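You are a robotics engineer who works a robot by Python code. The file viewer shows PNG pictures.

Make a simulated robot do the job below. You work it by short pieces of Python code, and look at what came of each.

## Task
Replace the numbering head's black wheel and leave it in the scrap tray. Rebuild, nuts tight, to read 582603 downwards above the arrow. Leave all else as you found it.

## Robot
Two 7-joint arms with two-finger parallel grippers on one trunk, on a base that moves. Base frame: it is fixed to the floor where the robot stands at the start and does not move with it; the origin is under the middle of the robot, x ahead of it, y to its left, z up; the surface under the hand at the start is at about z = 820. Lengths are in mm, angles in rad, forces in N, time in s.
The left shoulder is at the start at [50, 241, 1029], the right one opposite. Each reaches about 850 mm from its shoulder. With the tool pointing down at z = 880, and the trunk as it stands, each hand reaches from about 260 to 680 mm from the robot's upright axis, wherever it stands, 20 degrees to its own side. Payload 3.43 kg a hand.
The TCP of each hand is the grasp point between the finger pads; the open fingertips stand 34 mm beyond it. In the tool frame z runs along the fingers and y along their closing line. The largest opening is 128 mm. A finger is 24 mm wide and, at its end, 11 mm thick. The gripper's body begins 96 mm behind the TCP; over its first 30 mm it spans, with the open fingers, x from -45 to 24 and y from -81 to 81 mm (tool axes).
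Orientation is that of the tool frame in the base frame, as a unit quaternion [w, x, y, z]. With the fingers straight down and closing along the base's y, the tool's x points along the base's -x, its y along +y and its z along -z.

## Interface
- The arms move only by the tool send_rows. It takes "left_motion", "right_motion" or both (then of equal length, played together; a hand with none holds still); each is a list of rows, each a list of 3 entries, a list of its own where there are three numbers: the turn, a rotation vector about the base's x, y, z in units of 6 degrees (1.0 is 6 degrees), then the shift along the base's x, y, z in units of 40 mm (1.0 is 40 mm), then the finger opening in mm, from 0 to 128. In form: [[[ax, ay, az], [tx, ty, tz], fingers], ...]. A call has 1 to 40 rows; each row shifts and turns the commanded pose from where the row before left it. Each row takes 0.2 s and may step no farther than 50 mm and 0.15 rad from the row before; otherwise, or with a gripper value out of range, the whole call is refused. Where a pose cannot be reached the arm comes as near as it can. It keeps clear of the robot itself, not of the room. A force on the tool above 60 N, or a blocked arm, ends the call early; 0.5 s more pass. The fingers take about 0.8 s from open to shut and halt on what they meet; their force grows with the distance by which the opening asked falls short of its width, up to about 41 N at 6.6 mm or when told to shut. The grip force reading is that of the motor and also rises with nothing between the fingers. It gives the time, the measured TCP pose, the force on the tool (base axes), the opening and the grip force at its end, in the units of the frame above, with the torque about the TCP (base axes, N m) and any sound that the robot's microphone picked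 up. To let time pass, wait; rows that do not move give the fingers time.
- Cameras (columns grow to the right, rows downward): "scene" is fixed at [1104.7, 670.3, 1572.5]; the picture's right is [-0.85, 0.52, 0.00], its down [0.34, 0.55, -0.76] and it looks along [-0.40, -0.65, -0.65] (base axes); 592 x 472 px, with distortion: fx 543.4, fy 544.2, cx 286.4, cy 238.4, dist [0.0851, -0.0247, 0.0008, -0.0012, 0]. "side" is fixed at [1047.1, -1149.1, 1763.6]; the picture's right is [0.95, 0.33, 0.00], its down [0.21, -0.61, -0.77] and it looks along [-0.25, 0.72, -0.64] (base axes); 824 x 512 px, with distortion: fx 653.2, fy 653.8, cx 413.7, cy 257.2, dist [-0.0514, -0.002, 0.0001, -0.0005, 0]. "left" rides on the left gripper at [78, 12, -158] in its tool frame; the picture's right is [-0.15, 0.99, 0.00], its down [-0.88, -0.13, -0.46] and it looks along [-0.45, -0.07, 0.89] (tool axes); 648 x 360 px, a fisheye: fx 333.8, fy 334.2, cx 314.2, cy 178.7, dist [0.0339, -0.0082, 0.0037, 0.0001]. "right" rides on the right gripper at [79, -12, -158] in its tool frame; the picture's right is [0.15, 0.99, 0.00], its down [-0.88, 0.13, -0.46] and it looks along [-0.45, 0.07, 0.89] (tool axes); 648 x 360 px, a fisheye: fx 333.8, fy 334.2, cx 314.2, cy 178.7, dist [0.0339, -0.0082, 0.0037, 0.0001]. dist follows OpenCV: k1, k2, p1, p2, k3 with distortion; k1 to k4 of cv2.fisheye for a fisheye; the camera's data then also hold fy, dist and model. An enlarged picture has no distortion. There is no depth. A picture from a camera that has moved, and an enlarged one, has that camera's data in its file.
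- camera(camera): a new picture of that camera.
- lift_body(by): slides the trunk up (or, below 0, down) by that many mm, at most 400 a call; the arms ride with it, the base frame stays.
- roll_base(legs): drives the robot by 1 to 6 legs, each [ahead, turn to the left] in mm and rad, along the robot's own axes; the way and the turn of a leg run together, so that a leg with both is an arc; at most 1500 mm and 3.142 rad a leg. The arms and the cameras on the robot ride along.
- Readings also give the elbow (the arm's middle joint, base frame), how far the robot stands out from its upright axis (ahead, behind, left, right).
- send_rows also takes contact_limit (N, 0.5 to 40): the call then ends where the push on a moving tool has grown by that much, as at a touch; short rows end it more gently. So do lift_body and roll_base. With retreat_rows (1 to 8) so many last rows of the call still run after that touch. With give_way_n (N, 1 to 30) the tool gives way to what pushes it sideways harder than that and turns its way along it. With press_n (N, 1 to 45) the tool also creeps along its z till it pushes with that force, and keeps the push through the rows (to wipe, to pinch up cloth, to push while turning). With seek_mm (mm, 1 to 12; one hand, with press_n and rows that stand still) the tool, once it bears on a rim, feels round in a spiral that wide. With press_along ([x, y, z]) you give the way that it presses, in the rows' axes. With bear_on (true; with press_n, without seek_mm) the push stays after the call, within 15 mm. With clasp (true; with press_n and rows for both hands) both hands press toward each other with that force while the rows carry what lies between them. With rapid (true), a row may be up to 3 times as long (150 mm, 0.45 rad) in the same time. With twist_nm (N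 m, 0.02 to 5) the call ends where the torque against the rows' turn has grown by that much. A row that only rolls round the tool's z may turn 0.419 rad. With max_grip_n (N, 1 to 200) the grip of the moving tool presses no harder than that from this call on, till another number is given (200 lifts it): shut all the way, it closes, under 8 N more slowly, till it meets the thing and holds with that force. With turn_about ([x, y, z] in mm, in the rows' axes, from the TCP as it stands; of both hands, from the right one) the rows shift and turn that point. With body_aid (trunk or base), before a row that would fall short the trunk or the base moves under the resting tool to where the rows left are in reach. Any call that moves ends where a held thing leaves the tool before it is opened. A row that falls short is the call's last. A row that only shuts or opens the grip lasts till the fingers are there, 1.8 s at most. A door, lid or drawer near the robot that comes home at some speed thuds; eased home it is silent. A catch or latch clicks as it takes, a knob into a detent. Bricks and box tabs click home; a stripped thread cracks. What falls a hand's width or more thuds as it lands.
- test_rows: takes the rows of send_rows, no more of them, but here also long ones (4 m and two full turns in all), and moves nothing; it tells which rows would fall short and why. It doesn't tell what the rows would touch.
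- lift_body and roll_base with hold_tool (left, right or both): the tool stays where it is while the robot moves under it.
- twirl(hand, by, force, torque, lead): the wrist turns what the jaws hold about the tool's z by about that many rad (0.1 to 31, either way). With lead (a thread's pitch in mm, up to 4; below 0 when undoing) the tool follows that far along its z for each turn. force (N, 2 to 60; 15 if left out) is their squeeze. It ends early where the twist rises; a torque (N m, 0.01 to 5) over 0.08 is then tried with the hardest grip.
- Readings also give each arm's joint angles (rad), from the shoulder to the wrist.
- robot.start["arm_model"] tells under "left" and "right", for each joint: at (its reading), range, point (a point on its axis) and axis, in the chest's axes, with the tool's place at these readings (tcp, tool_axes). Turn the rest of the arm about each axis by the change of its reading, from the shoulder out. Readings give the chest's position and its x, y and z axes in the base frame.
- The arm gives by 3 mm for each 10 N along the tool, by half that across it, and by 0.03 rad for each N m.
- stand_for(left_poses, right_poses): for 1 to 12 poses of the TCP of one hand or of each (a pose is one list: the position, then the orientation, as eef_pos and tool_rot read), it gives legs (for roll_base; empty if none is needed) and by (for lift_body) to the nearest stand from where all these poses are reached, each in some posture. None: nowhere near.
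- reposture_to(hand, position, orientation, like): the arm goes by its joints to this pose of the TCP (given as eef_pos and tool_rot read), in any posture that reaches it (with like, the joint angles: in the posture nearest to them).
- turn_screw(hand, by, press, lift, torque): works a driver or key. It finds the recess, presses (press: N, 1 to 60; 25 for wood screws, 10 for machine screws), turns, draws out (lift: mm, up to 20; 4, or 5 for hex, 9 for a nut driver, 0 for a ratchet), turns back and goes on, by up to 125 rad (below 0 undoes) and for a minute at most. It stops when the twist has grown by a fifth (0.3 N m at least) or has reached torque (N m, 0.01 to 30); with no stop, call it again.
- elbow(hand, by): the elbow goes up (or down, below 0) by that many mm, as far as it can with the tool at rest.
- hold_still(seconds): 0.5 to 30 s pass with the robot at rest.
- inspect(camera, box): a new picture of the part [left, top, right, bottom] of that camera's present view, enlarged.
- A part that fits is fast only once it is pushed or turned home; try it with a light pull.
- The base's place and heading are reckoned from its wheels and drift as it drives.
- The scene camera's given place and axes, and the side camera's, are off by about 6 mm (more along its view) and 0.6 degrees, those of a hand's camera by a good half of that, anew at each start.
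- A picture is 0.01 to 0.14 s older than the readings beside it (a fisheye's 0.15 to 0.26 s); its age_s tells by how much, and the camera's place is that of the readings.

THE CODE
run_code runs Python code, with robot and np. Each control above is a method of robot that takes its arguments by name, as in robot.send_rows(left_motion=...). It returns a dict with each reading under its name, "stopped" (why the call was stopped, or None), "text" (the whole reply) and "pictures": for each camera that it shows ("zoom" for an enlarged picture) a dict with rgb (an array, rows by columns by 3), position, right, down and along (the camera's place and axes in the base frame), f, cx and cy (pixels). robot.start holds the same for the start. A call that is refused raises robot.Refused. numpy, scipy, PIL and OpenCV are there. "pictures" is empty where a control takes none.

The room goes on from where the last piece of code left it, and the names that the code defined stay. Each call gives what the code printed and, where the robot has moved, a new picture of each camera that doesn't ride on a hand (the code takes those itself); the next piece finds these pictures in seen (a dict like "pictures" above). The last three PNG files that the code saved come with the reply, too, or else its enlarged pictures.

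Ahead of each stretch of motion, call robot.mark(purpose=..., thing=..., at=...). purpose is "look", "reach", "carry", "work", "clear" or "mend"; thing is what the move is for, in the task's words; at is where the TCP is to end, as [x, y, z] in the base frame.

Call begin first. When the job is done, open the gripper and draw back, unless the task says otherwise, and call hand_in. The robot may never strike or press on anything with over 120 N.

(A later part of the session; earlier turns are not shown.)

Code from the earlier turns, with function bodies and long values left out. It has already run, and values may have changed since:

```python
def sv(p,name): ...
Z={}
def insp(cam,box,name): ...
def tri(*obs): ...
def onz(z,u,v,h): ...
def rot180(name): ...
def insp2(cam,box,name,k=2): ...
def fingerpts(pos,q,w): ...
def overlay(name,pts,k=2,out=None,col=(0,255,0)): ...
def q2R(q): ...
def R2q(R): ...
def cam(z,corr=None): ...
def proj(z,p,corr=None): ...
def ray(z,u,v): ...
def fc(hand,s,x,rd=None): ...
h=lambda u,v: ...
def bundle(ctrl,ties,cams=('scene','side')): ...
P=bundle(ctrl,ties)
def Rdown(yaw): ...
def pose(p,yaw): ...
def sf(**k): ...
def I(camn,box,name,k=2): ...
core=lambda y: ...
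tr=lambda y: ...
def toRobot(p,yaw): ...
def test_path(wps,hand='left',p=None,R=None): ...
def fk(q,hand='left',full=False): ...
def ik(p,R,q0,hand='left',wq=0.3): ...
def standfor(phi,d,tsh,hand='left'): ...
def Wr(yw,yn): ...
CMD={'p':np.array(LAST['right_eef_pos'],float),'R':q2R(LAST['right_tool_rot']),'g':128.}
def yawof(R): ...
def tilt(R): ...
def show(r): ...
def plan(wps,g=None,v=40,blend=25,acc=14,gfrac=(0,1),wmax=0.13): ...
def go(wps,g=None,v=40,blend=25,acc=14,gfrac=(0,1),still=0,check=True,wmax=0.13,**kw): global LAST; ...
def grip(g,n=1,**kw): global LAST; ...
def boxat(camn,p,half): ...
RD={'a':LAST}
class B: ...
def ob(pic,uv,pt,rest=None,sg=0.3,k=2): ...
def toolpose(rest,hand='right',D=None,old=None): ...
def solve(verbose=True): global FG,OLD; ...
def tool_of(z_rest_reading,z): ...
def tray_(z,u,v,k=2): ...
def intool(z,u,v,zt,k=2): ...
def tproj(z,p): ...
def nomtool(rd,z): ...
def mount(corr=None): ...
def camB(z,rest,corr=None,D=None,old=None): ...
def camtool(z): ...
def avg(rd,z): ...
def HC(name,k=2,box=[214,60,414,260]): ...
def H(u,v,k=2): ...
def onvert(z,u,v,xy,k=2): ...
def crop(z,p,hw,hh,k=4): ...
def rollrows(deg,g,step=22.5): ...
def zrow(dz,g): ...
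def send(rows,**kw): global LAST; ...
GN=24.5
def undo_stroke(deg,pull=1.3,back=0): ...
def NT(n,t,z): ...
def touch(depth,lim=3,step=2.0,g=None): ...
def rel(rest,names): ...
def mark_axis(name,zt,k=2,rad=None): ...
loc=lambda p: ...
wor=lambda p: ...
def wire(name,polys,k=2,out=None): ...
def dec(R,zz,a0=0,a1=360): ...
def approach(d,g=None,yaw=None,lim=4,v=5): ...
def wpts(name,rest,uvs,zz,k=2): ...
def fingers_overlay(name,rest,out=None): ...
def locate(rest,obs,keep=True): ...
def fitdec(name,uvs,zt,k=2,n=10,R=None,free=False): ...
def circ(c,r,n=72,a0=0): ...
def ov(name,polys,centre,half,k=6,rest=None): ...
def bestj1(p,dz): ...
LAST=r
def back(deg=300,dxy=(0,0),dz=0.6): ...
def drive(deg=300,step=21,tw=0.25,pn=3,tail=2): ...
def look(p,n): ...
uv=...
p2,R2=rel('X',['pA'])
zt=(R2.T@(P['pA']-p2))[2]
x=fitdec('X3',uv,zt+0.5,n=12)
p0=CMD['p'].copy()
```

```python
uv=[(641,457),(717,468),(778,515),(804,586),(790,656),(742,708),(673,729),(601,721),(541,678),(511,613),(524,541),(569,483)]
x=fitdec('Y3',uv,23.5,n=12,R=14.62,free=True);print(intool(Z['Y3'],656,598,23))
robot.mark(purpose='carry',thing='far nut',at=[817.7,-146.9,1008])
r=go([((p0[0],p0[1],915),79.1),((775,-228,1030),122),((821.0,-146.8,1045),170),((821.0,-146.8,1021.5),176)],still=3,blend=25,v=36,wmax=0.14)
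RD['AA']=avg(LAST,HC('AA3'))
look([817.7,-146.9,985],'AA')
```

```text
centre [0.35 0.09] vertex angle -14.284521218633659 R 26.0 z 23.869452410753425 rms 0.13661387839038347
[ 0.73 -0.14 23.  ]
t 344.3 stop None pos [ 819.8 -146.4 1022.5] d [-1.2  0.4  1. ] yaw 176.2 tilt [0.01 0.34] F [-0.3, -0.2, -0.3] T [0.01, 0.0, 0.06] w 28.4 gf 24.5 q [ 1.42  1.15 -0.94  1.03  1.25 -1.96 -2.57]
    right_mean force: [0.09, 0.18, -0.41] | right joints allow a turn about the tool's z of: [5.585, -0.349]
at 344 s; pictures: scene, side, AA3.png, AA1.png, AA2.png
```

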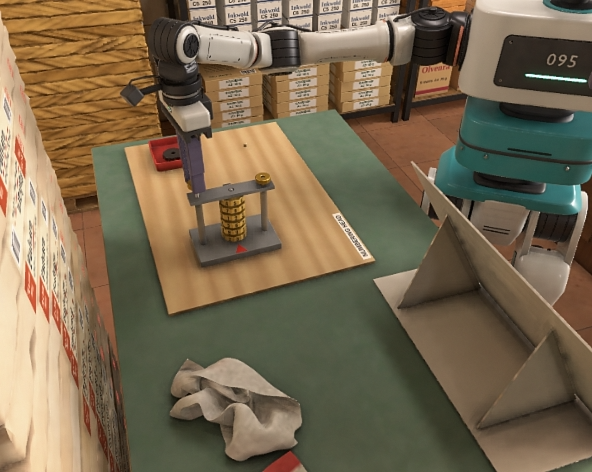

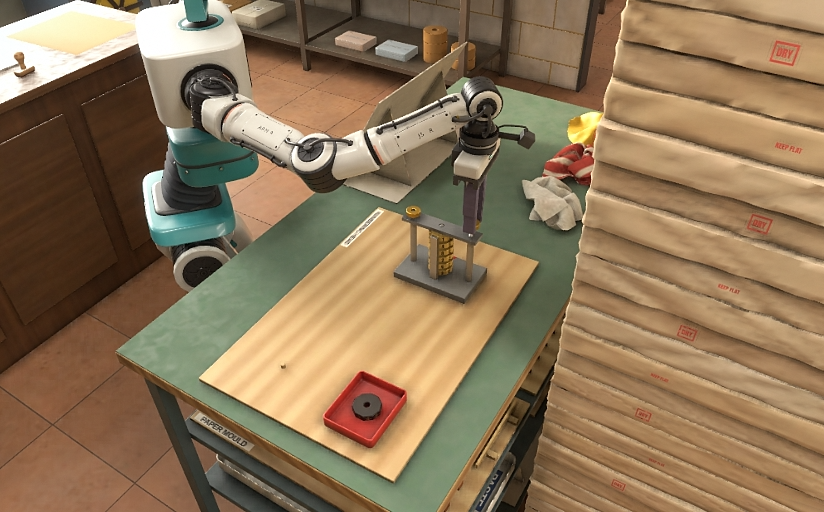

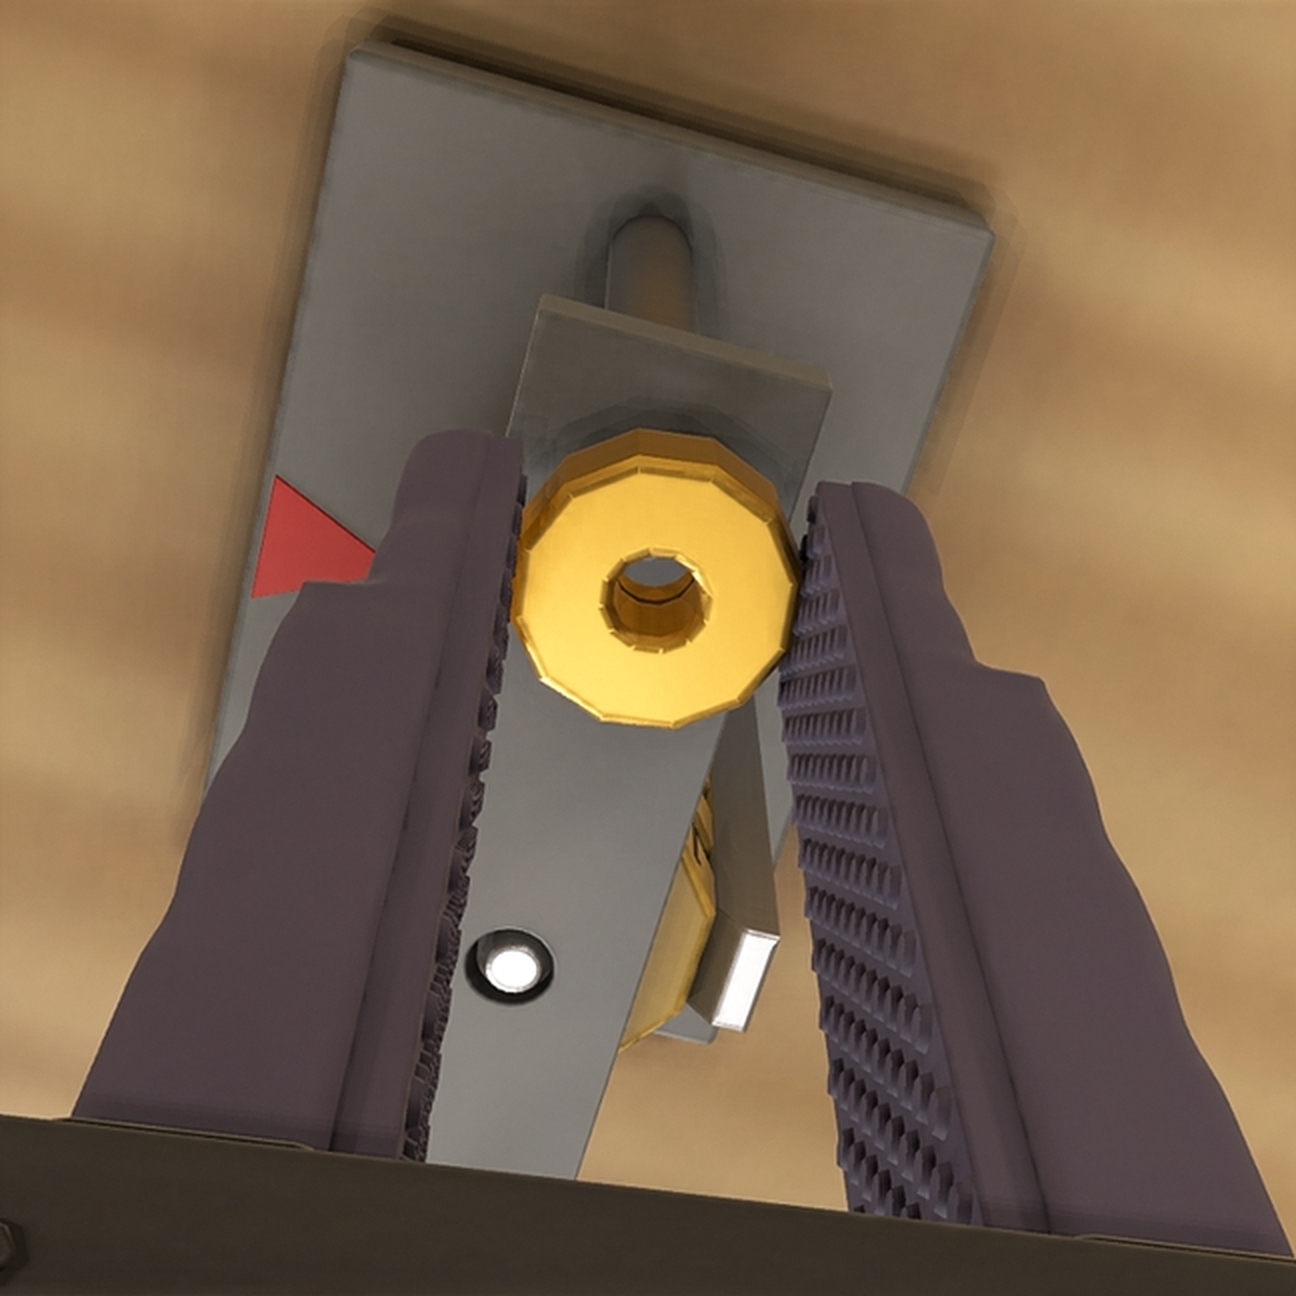

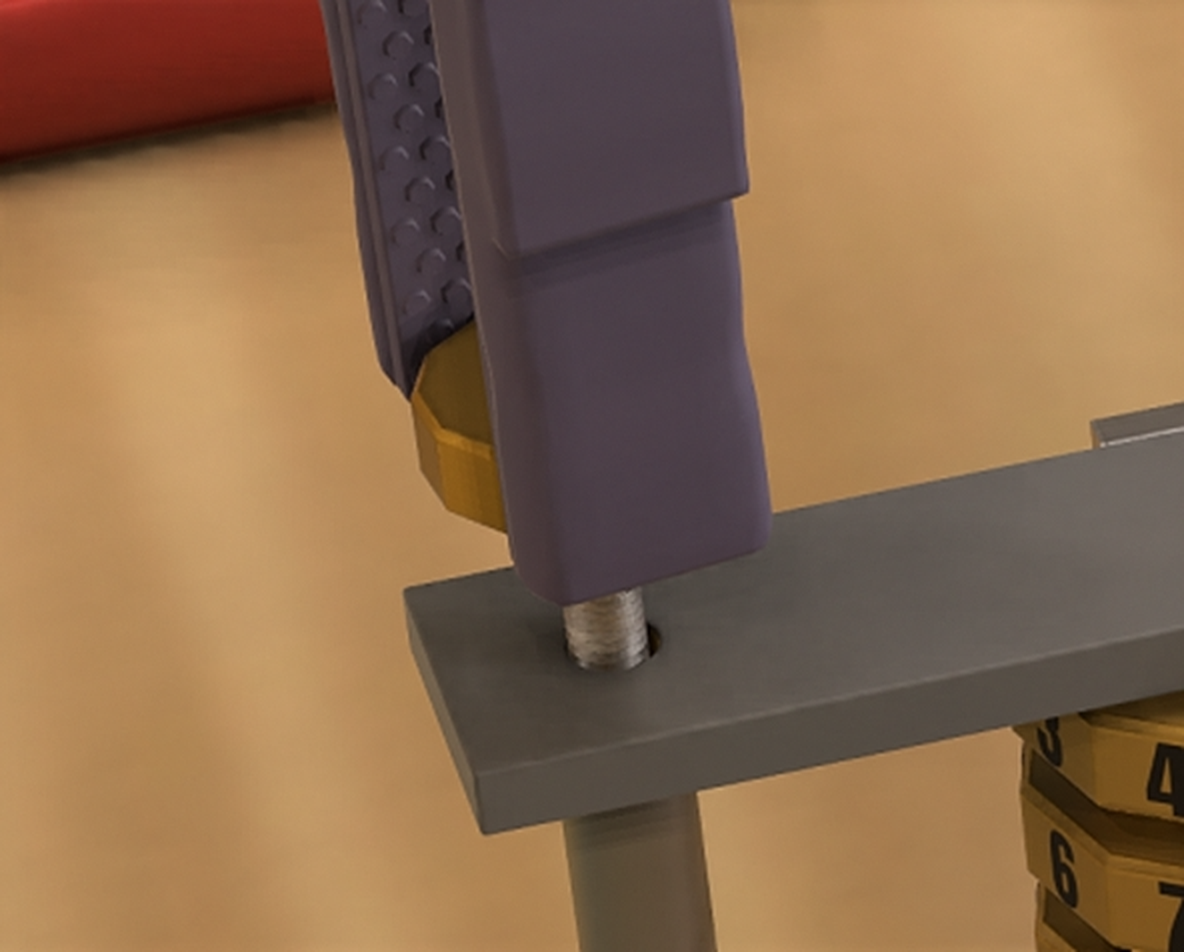

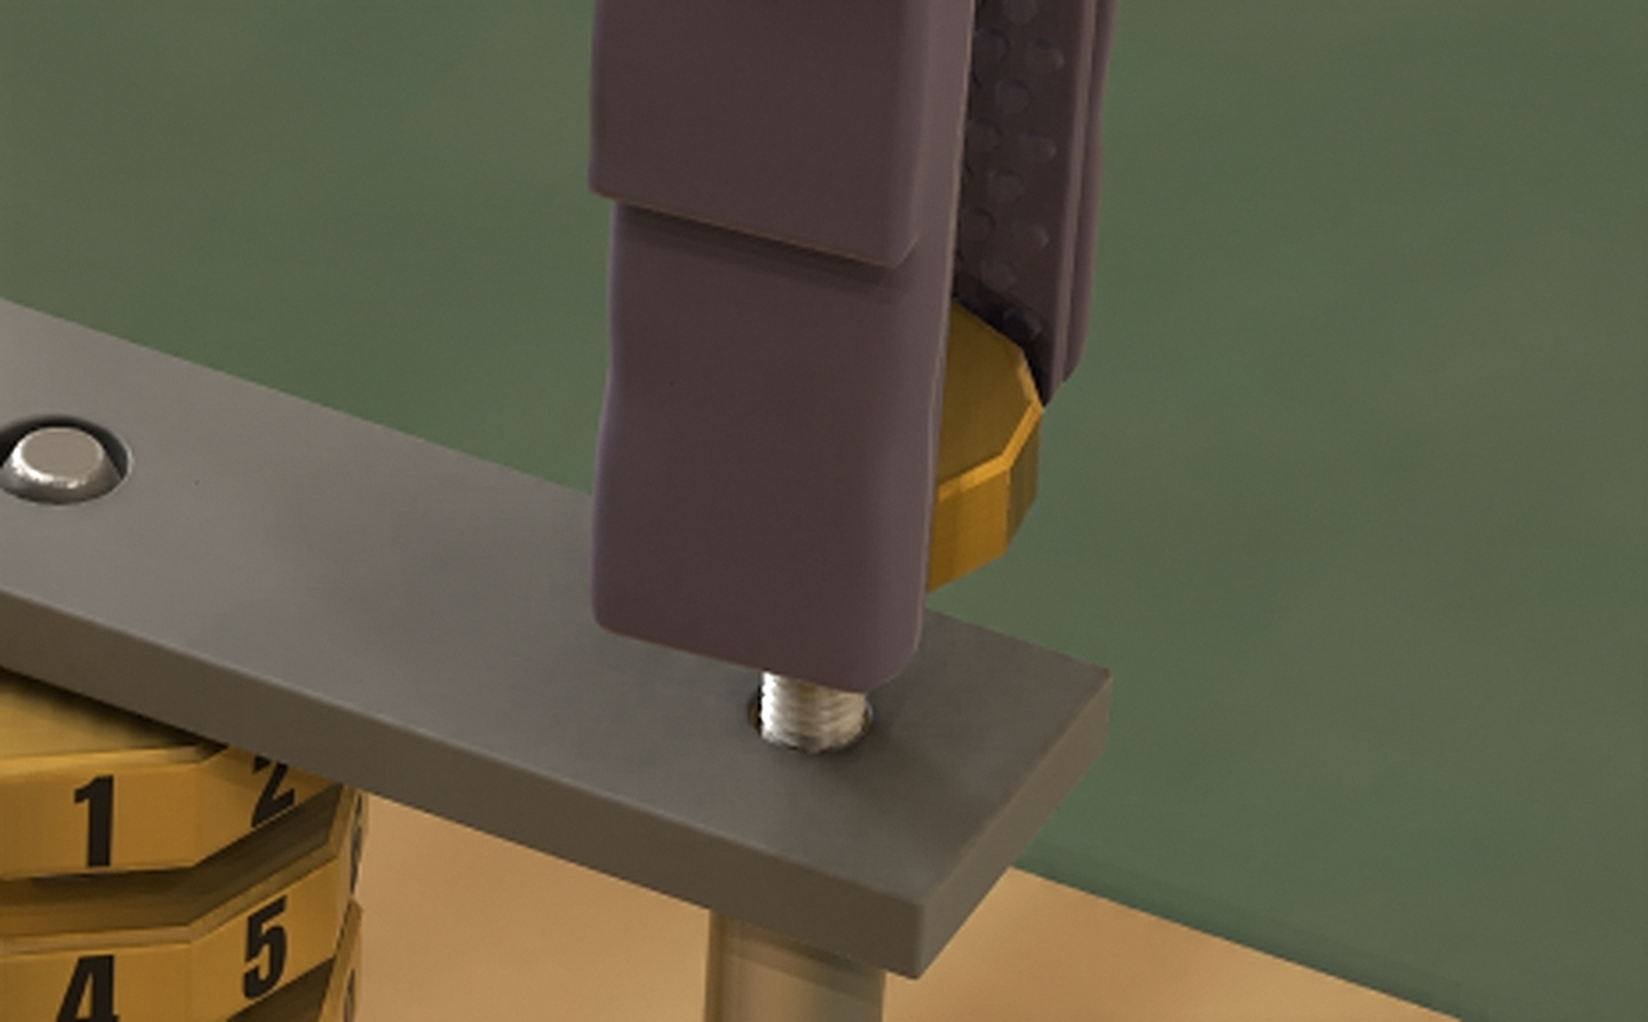

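```python
P['br++n']=np.array([838.07,-133.08,964.3])+[0.2,0.05,0];P['br+-n']=np.array([831.68,-166.13,964.4])+[0.2,0.05,0]
locate('AA',[('AA3',(349,56),'b++'),('AA3',(995,238),'b+-'),('AA3',(512,970),'pin'),('AA3',(779,936),'k+'),('AA3',(744,1032),'k-'),('AA3',(539,307),'br++n'),('AA3',(833,389),'br+-n')],keep=False)
p2,R2=rel('AA',['studA'])
NUT=np.array([0.55,-0.05,23.2]);c=p2+R2@NUT;print('nut',c,P['studA']-c)
for n in ('AA1','AA2'):
    for zz in (964.3,976.6,997.5): print(n,zz,(np.array(proj(Z[n],np.array([817.52,-146.96,zz])))+.5)*2-.5)
    a=np.radians(176.2+15+30*np.arange(12));V=np.array([(np.array(proj(Z[n],np.array([817.52+14.62*np.cos(t),-146.96+14.62*np.sin(t),997.0])))+.5)*2-.5 for t in a]);print(V[V[:,0].argmin()],V[V[:,0].argmax()])
```

```text
res mm [ 0.5  -0.22 -0.21 -0.54  0.2   0.03 -0.12  0.23 -0.29  0.16  0.11  0.35
 -0.12  0.04]
true tool [ 819.1  -147.09 1022.88] yaw 176.1 [-0.11  0.19] cmd [ 821.  -146.8 1021.5]
studA [ 817.88 -146.86  976.78] in tool [-1.09 -0.24 46.11] minus tool [ -1.23   0.22 -46.11]
nut [ 819.58 -147.12  999.68] [ -1.7    0.25 -22.91]
AA1 964.3 [609.92 642.4 ]
AA1 976.6 [596.37 541.64]
AA1 997.5 [572.88 366.85]
[423.5  389.36] [722.71 352.89]
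AA2 964.3 [807.28 725.05]
AA2 976.6 [815.69 598.91]
AA2 997.5 [830.22 380.95]
[637.85 371.2 ] [1022.36  401.28]
at 344 s; pictures: none, as the robot has not moved
```

```python
p0=CMD['p'].copy();dxy=np.array([-1.1,0.0])
rows=[[[0,0,0],[dxy[0]*.6/40,dxy[1]*.6/40,-1/40],GN],[[0,0,0],[dxy[0]*.4/40,dxy[1]*.4/40,-1.5/40],GN]]+zrow(-1.5,GN)*11
r=send(rows,contact_limit=4)
if r['stopped']: CMD['p']=np.array([p0[0]+dxy[0],p0[1]+dxy[1],r['right_eef_pos'][2]-0.3])
look([817.7,-146.9,985],'AB');RD['AB']=avg(LAST,HC('AB3'))
```

```text
t 346.9 stop stopped in row 10 (right hand): the force on the tool changed by as much as was asked; the commanded pose now lies on the row's line, as far along as the tool got pos [ 818.7 -147.  1009.3] d [ -2.3  -0.2 -12.2] yaw 176.2 tilt [0.01 0.34] F [0.0, 0.1, 0.3] T [-0.04, -0.07, -0.01] w 28.4 gf 24.5 q [ 1.38  1.17 -0.94  1.05  1.27 -1.93 -2.55]
    right joints allow a turn about the tool's z of: [5.585, -0.349] | stopped in row 10 (right hand): the force on the tool changed by as much as was asked; the commanded pose now lies on the row's line, as far along as the tool got
at 347 s; pictures: scene, side, AB1.png, AB2.png, AB3.png
```

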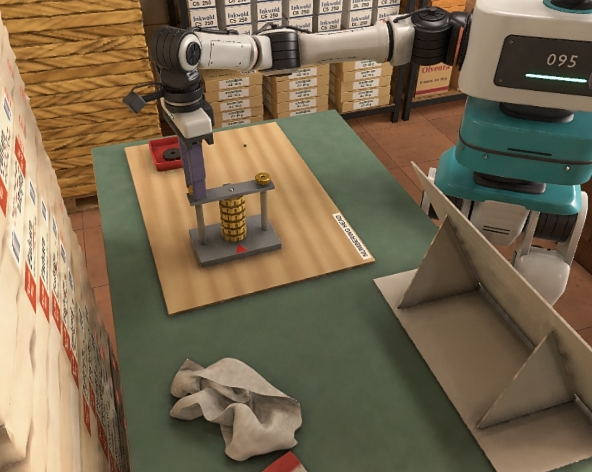

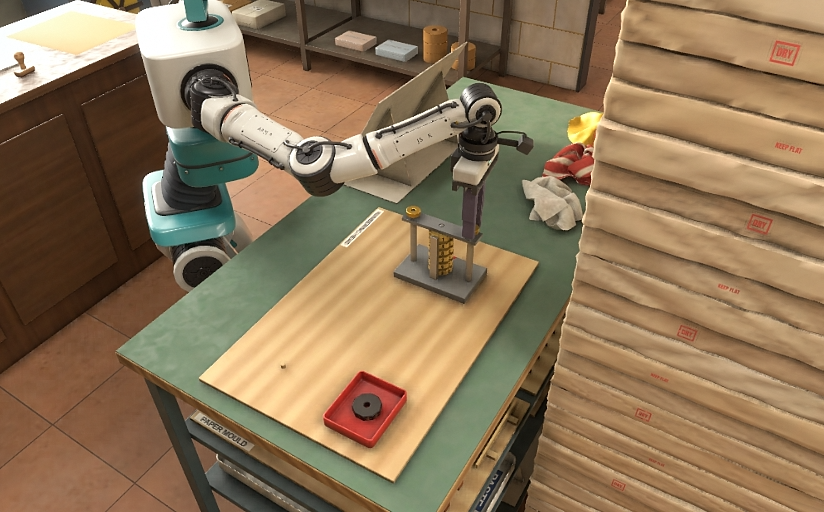

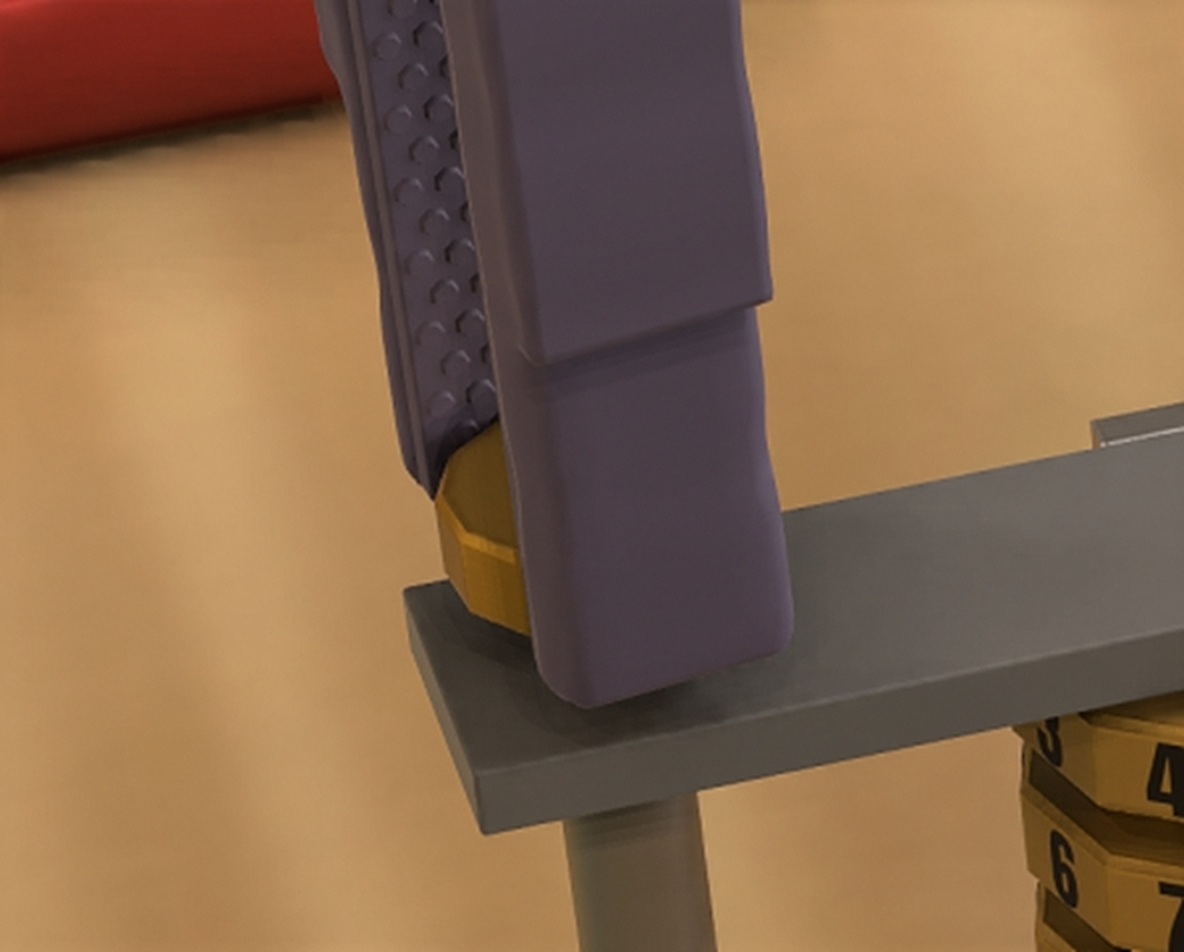

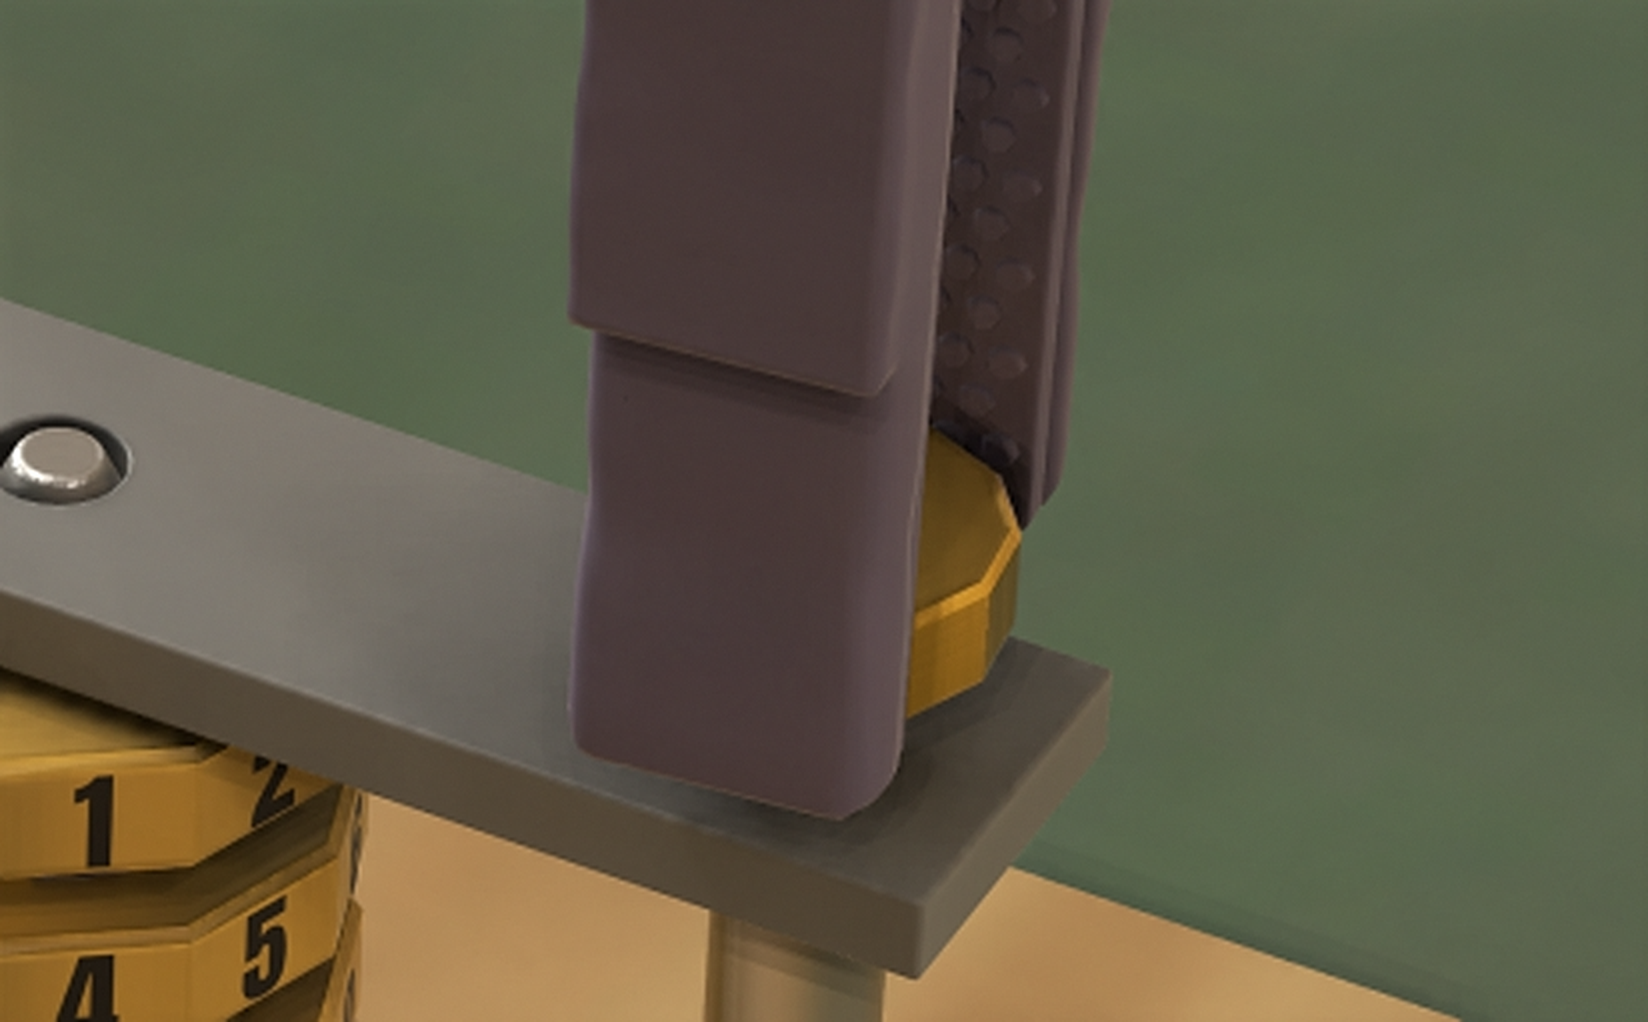

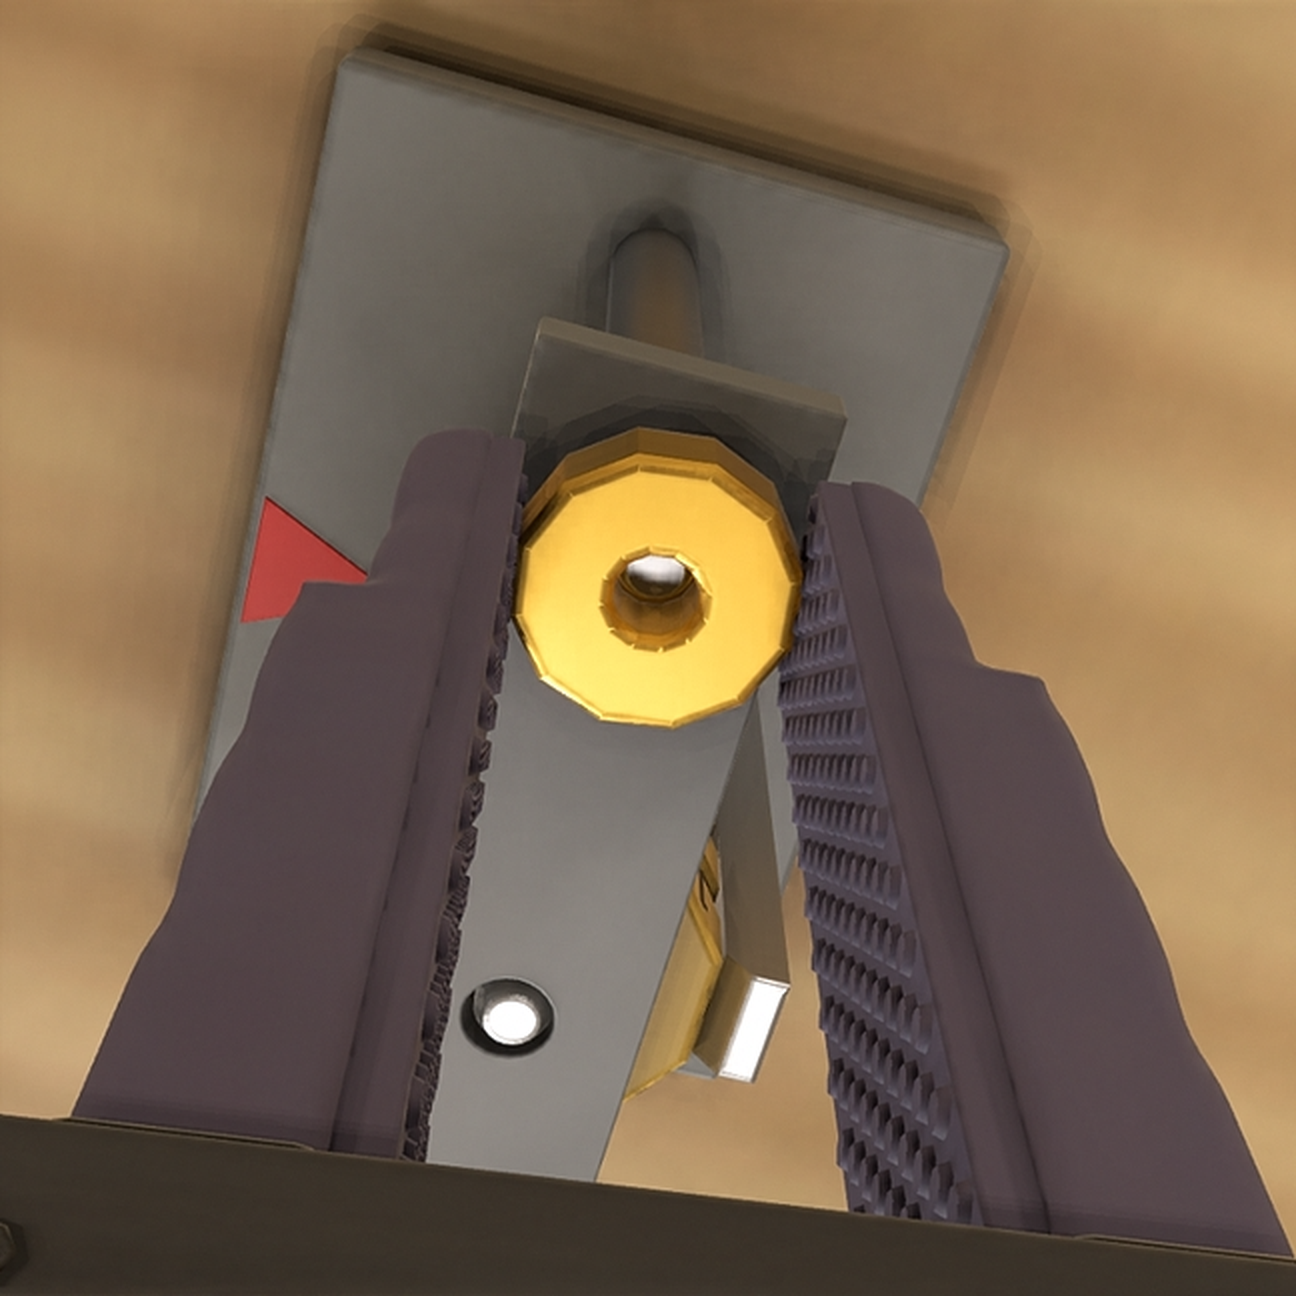

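```python
robot.mark(purpose='work',thing='far nut: screw it on',at=[817.7,-146.9,1002])
p0=CMD['p'].copy()
rows=zrow(0,GN)*2+rollrows(-300,GN,step=18)+zrow(0,GN)*3
r=send(rows,press_n=4,twist_nm=0.25,turn_about=[0.5,0.0,0.0])
CMD['p']=np.array([p0[0]+0.5-0.25,p0[1]-0.43,r['right_eef_pos'][2]])
look([817.7,-146.9,985],'AB');RD['AB']=avg(LAST,HC('AB3'))
```

```text
t 351.6 stop None pos [ 818.7 -146.4 1010.1] d [-1.2  0.4  1.1] yaw -123.9 tilt [-0.31  0.09] F [1.0, -1.6, 2.1] T [0.01, 0.03, 0.01] w 28.4 gf 24.6 q [ 1.2   1.09 -0.59  1.06  1.06 -2.03  2.64]
    right_mean force: [1.2, -1.26, 3.39] | right joints allow a turn about the tool's z of: [0.349, -5.585]
at 352 s; pictures: scene, side, AB1.png, AB2.png, AB3.png
```

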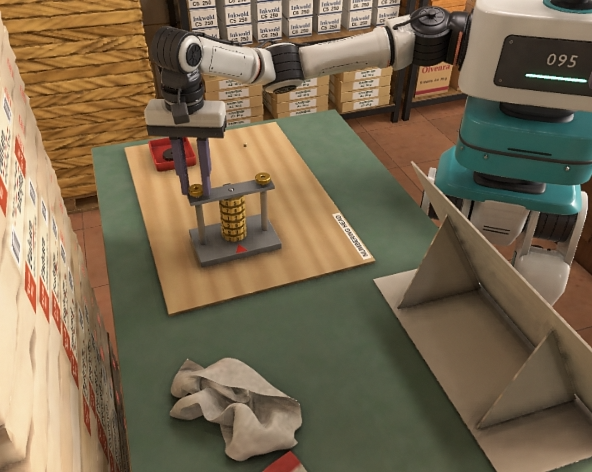

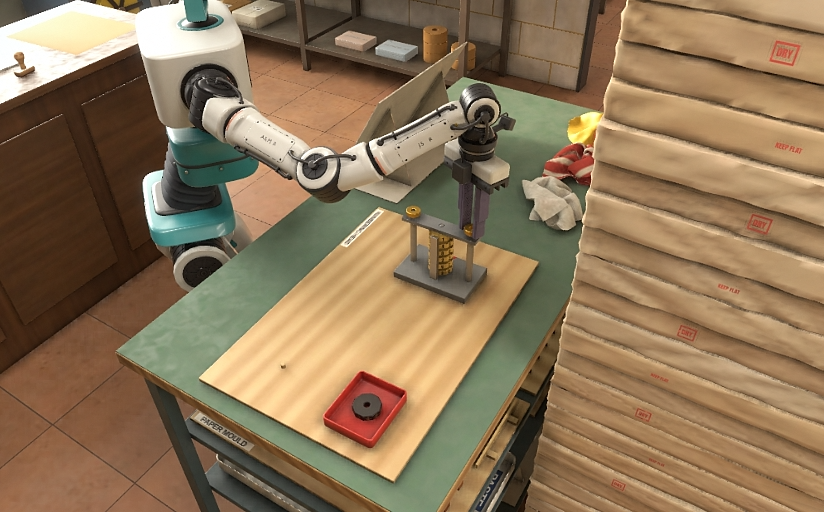

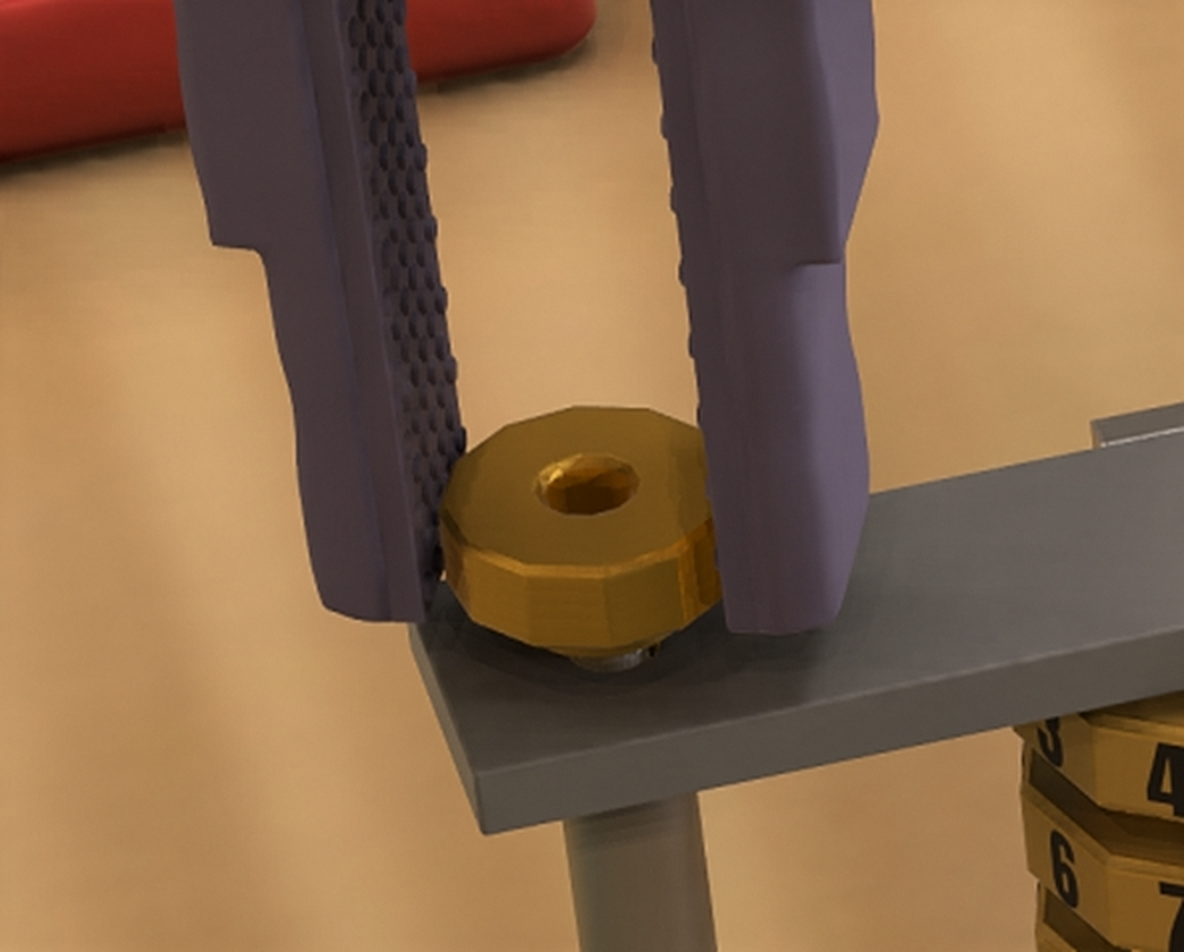

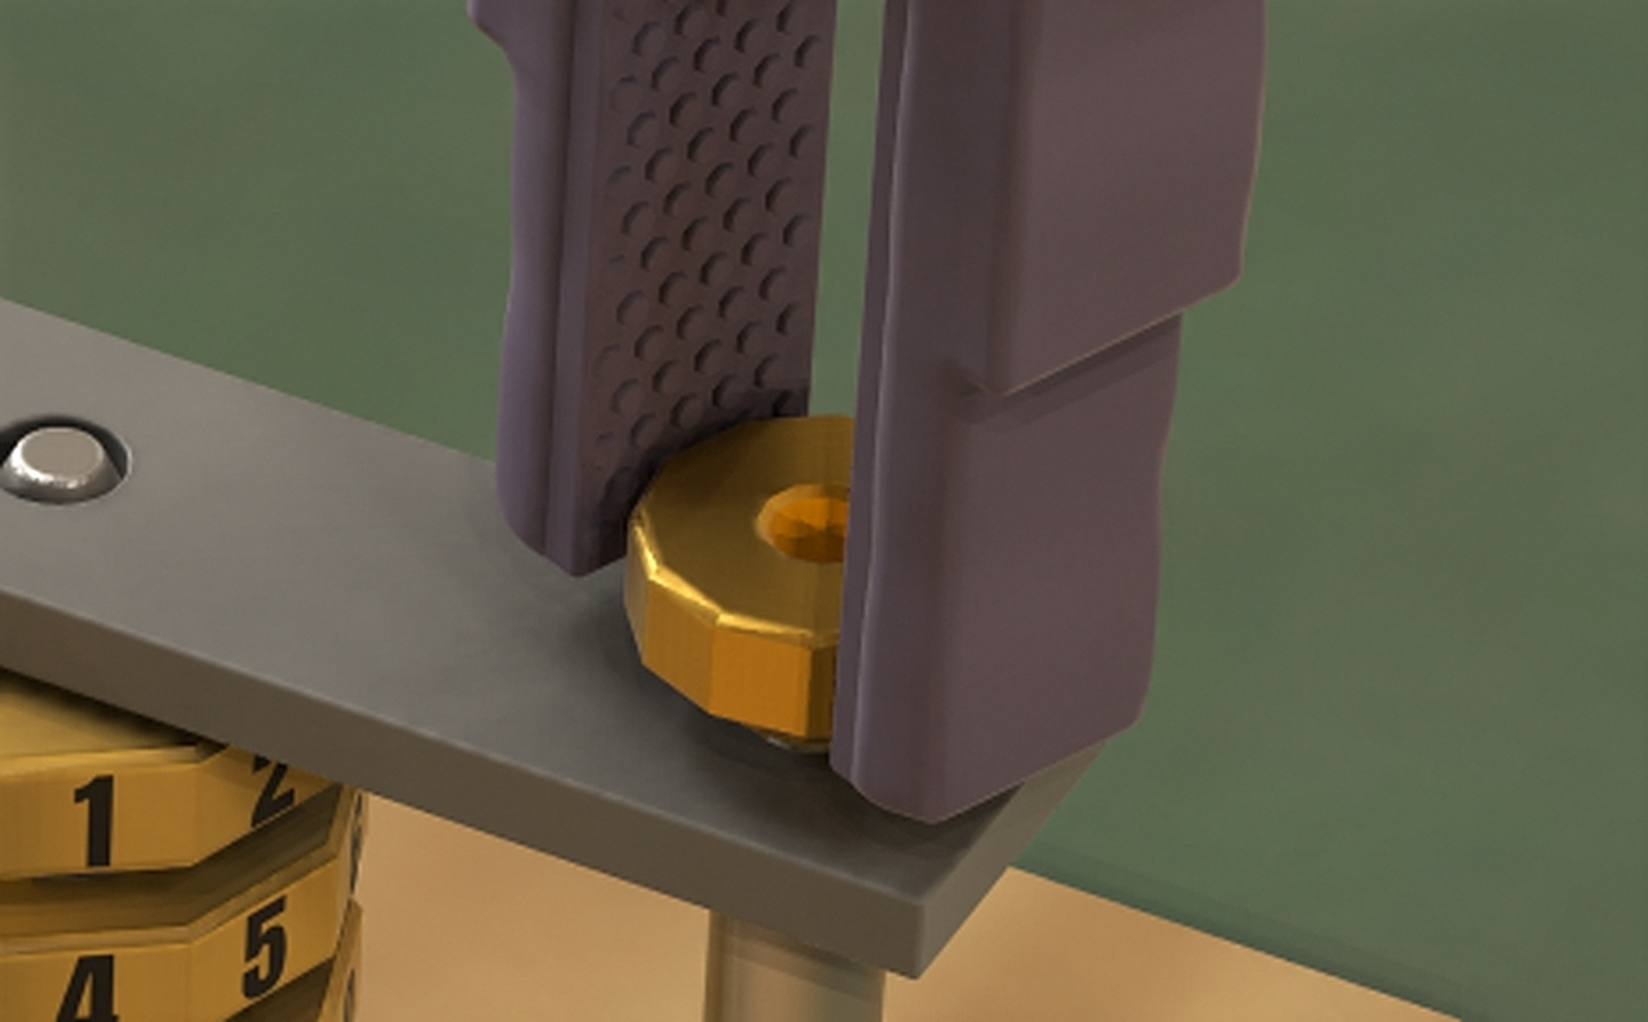

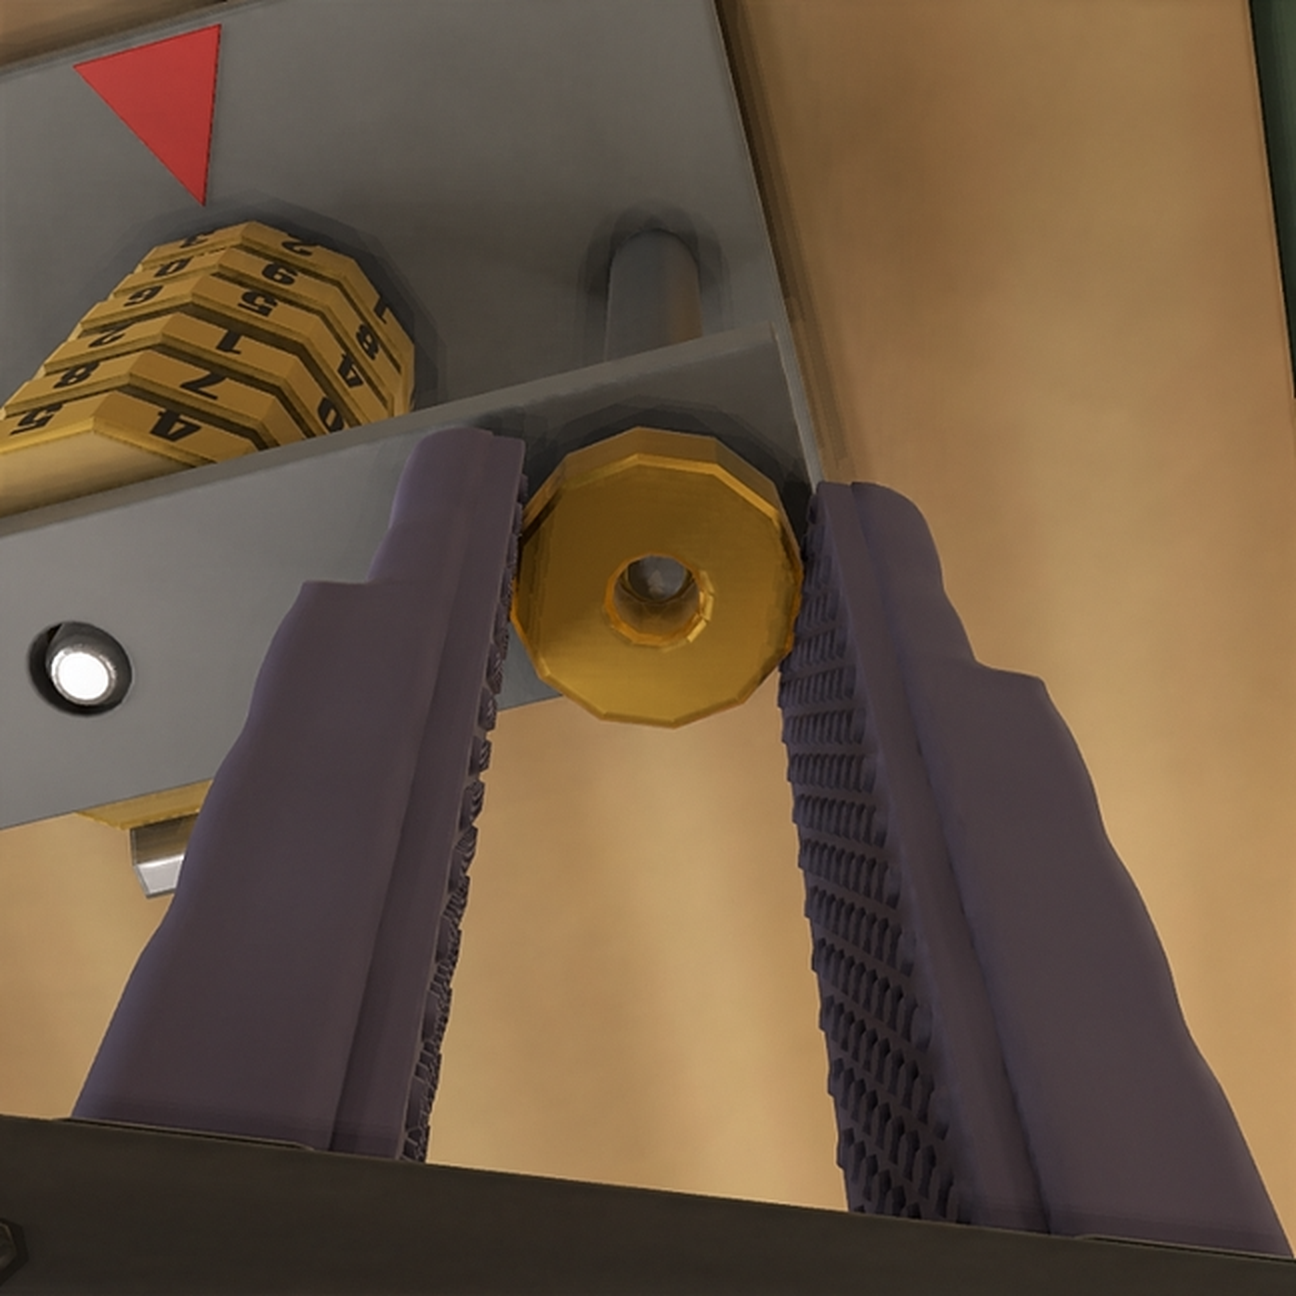

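```python
print(tri((Z['AB1'],*H(587,484,2)),(Z['AB2'],*H(823,522,2))),LAST['right_elbow'])
r=back(300,(0.45,0.25),dz=0.4)
r=drive(300)
print(LAST['right_elbow'])
look([817.7,-146.9,985],'AB')
```

```text
(array([ 817.7 , -146.7 ,  983.83]), [0.08, 0.08]) [566.3, -256.5, 1120.2]
t 356.4 stop None pos [ 818.9 -147.3 1006. ] d [-1.7  -0.32 -4.5 ] yaw 176.7 tilt [-0.22  0.35] F [1.9, 2.2, 0.3] T [0.01, -0.02, 0.01] w 28.4 gf 23.7 q [ 1.37  1.17 -0.94  1.06  1.27 -1.92 -2.56]
    right_mean force: [0.55, 0.8, 0.17] | right joints allow a turn about the tool's z of: [5.585, -0.349]
t 360.2 stop None pos [ 818.3 -148.6 1004.3] d [-2.3  -1.62 -6.2 ] yaw -124.0 tilt [-0.51 -0.01] F [1.0, 0.9, 2.9] T [-0.01, -0.01, 0.02] w 28.4 gf 24.4 q [ 1.17  1.09 -0.56  1.07  1.04 -2.03  2.64]
    right_mean force: [1.27, 0.91, 2.82] | right joints allow a turn about the tool's z of: [0.349, -5.585]
[568.0, -256.3, 1116.0]
at 360 s; pictures: scene, side, AB1.png, AB2.png
```

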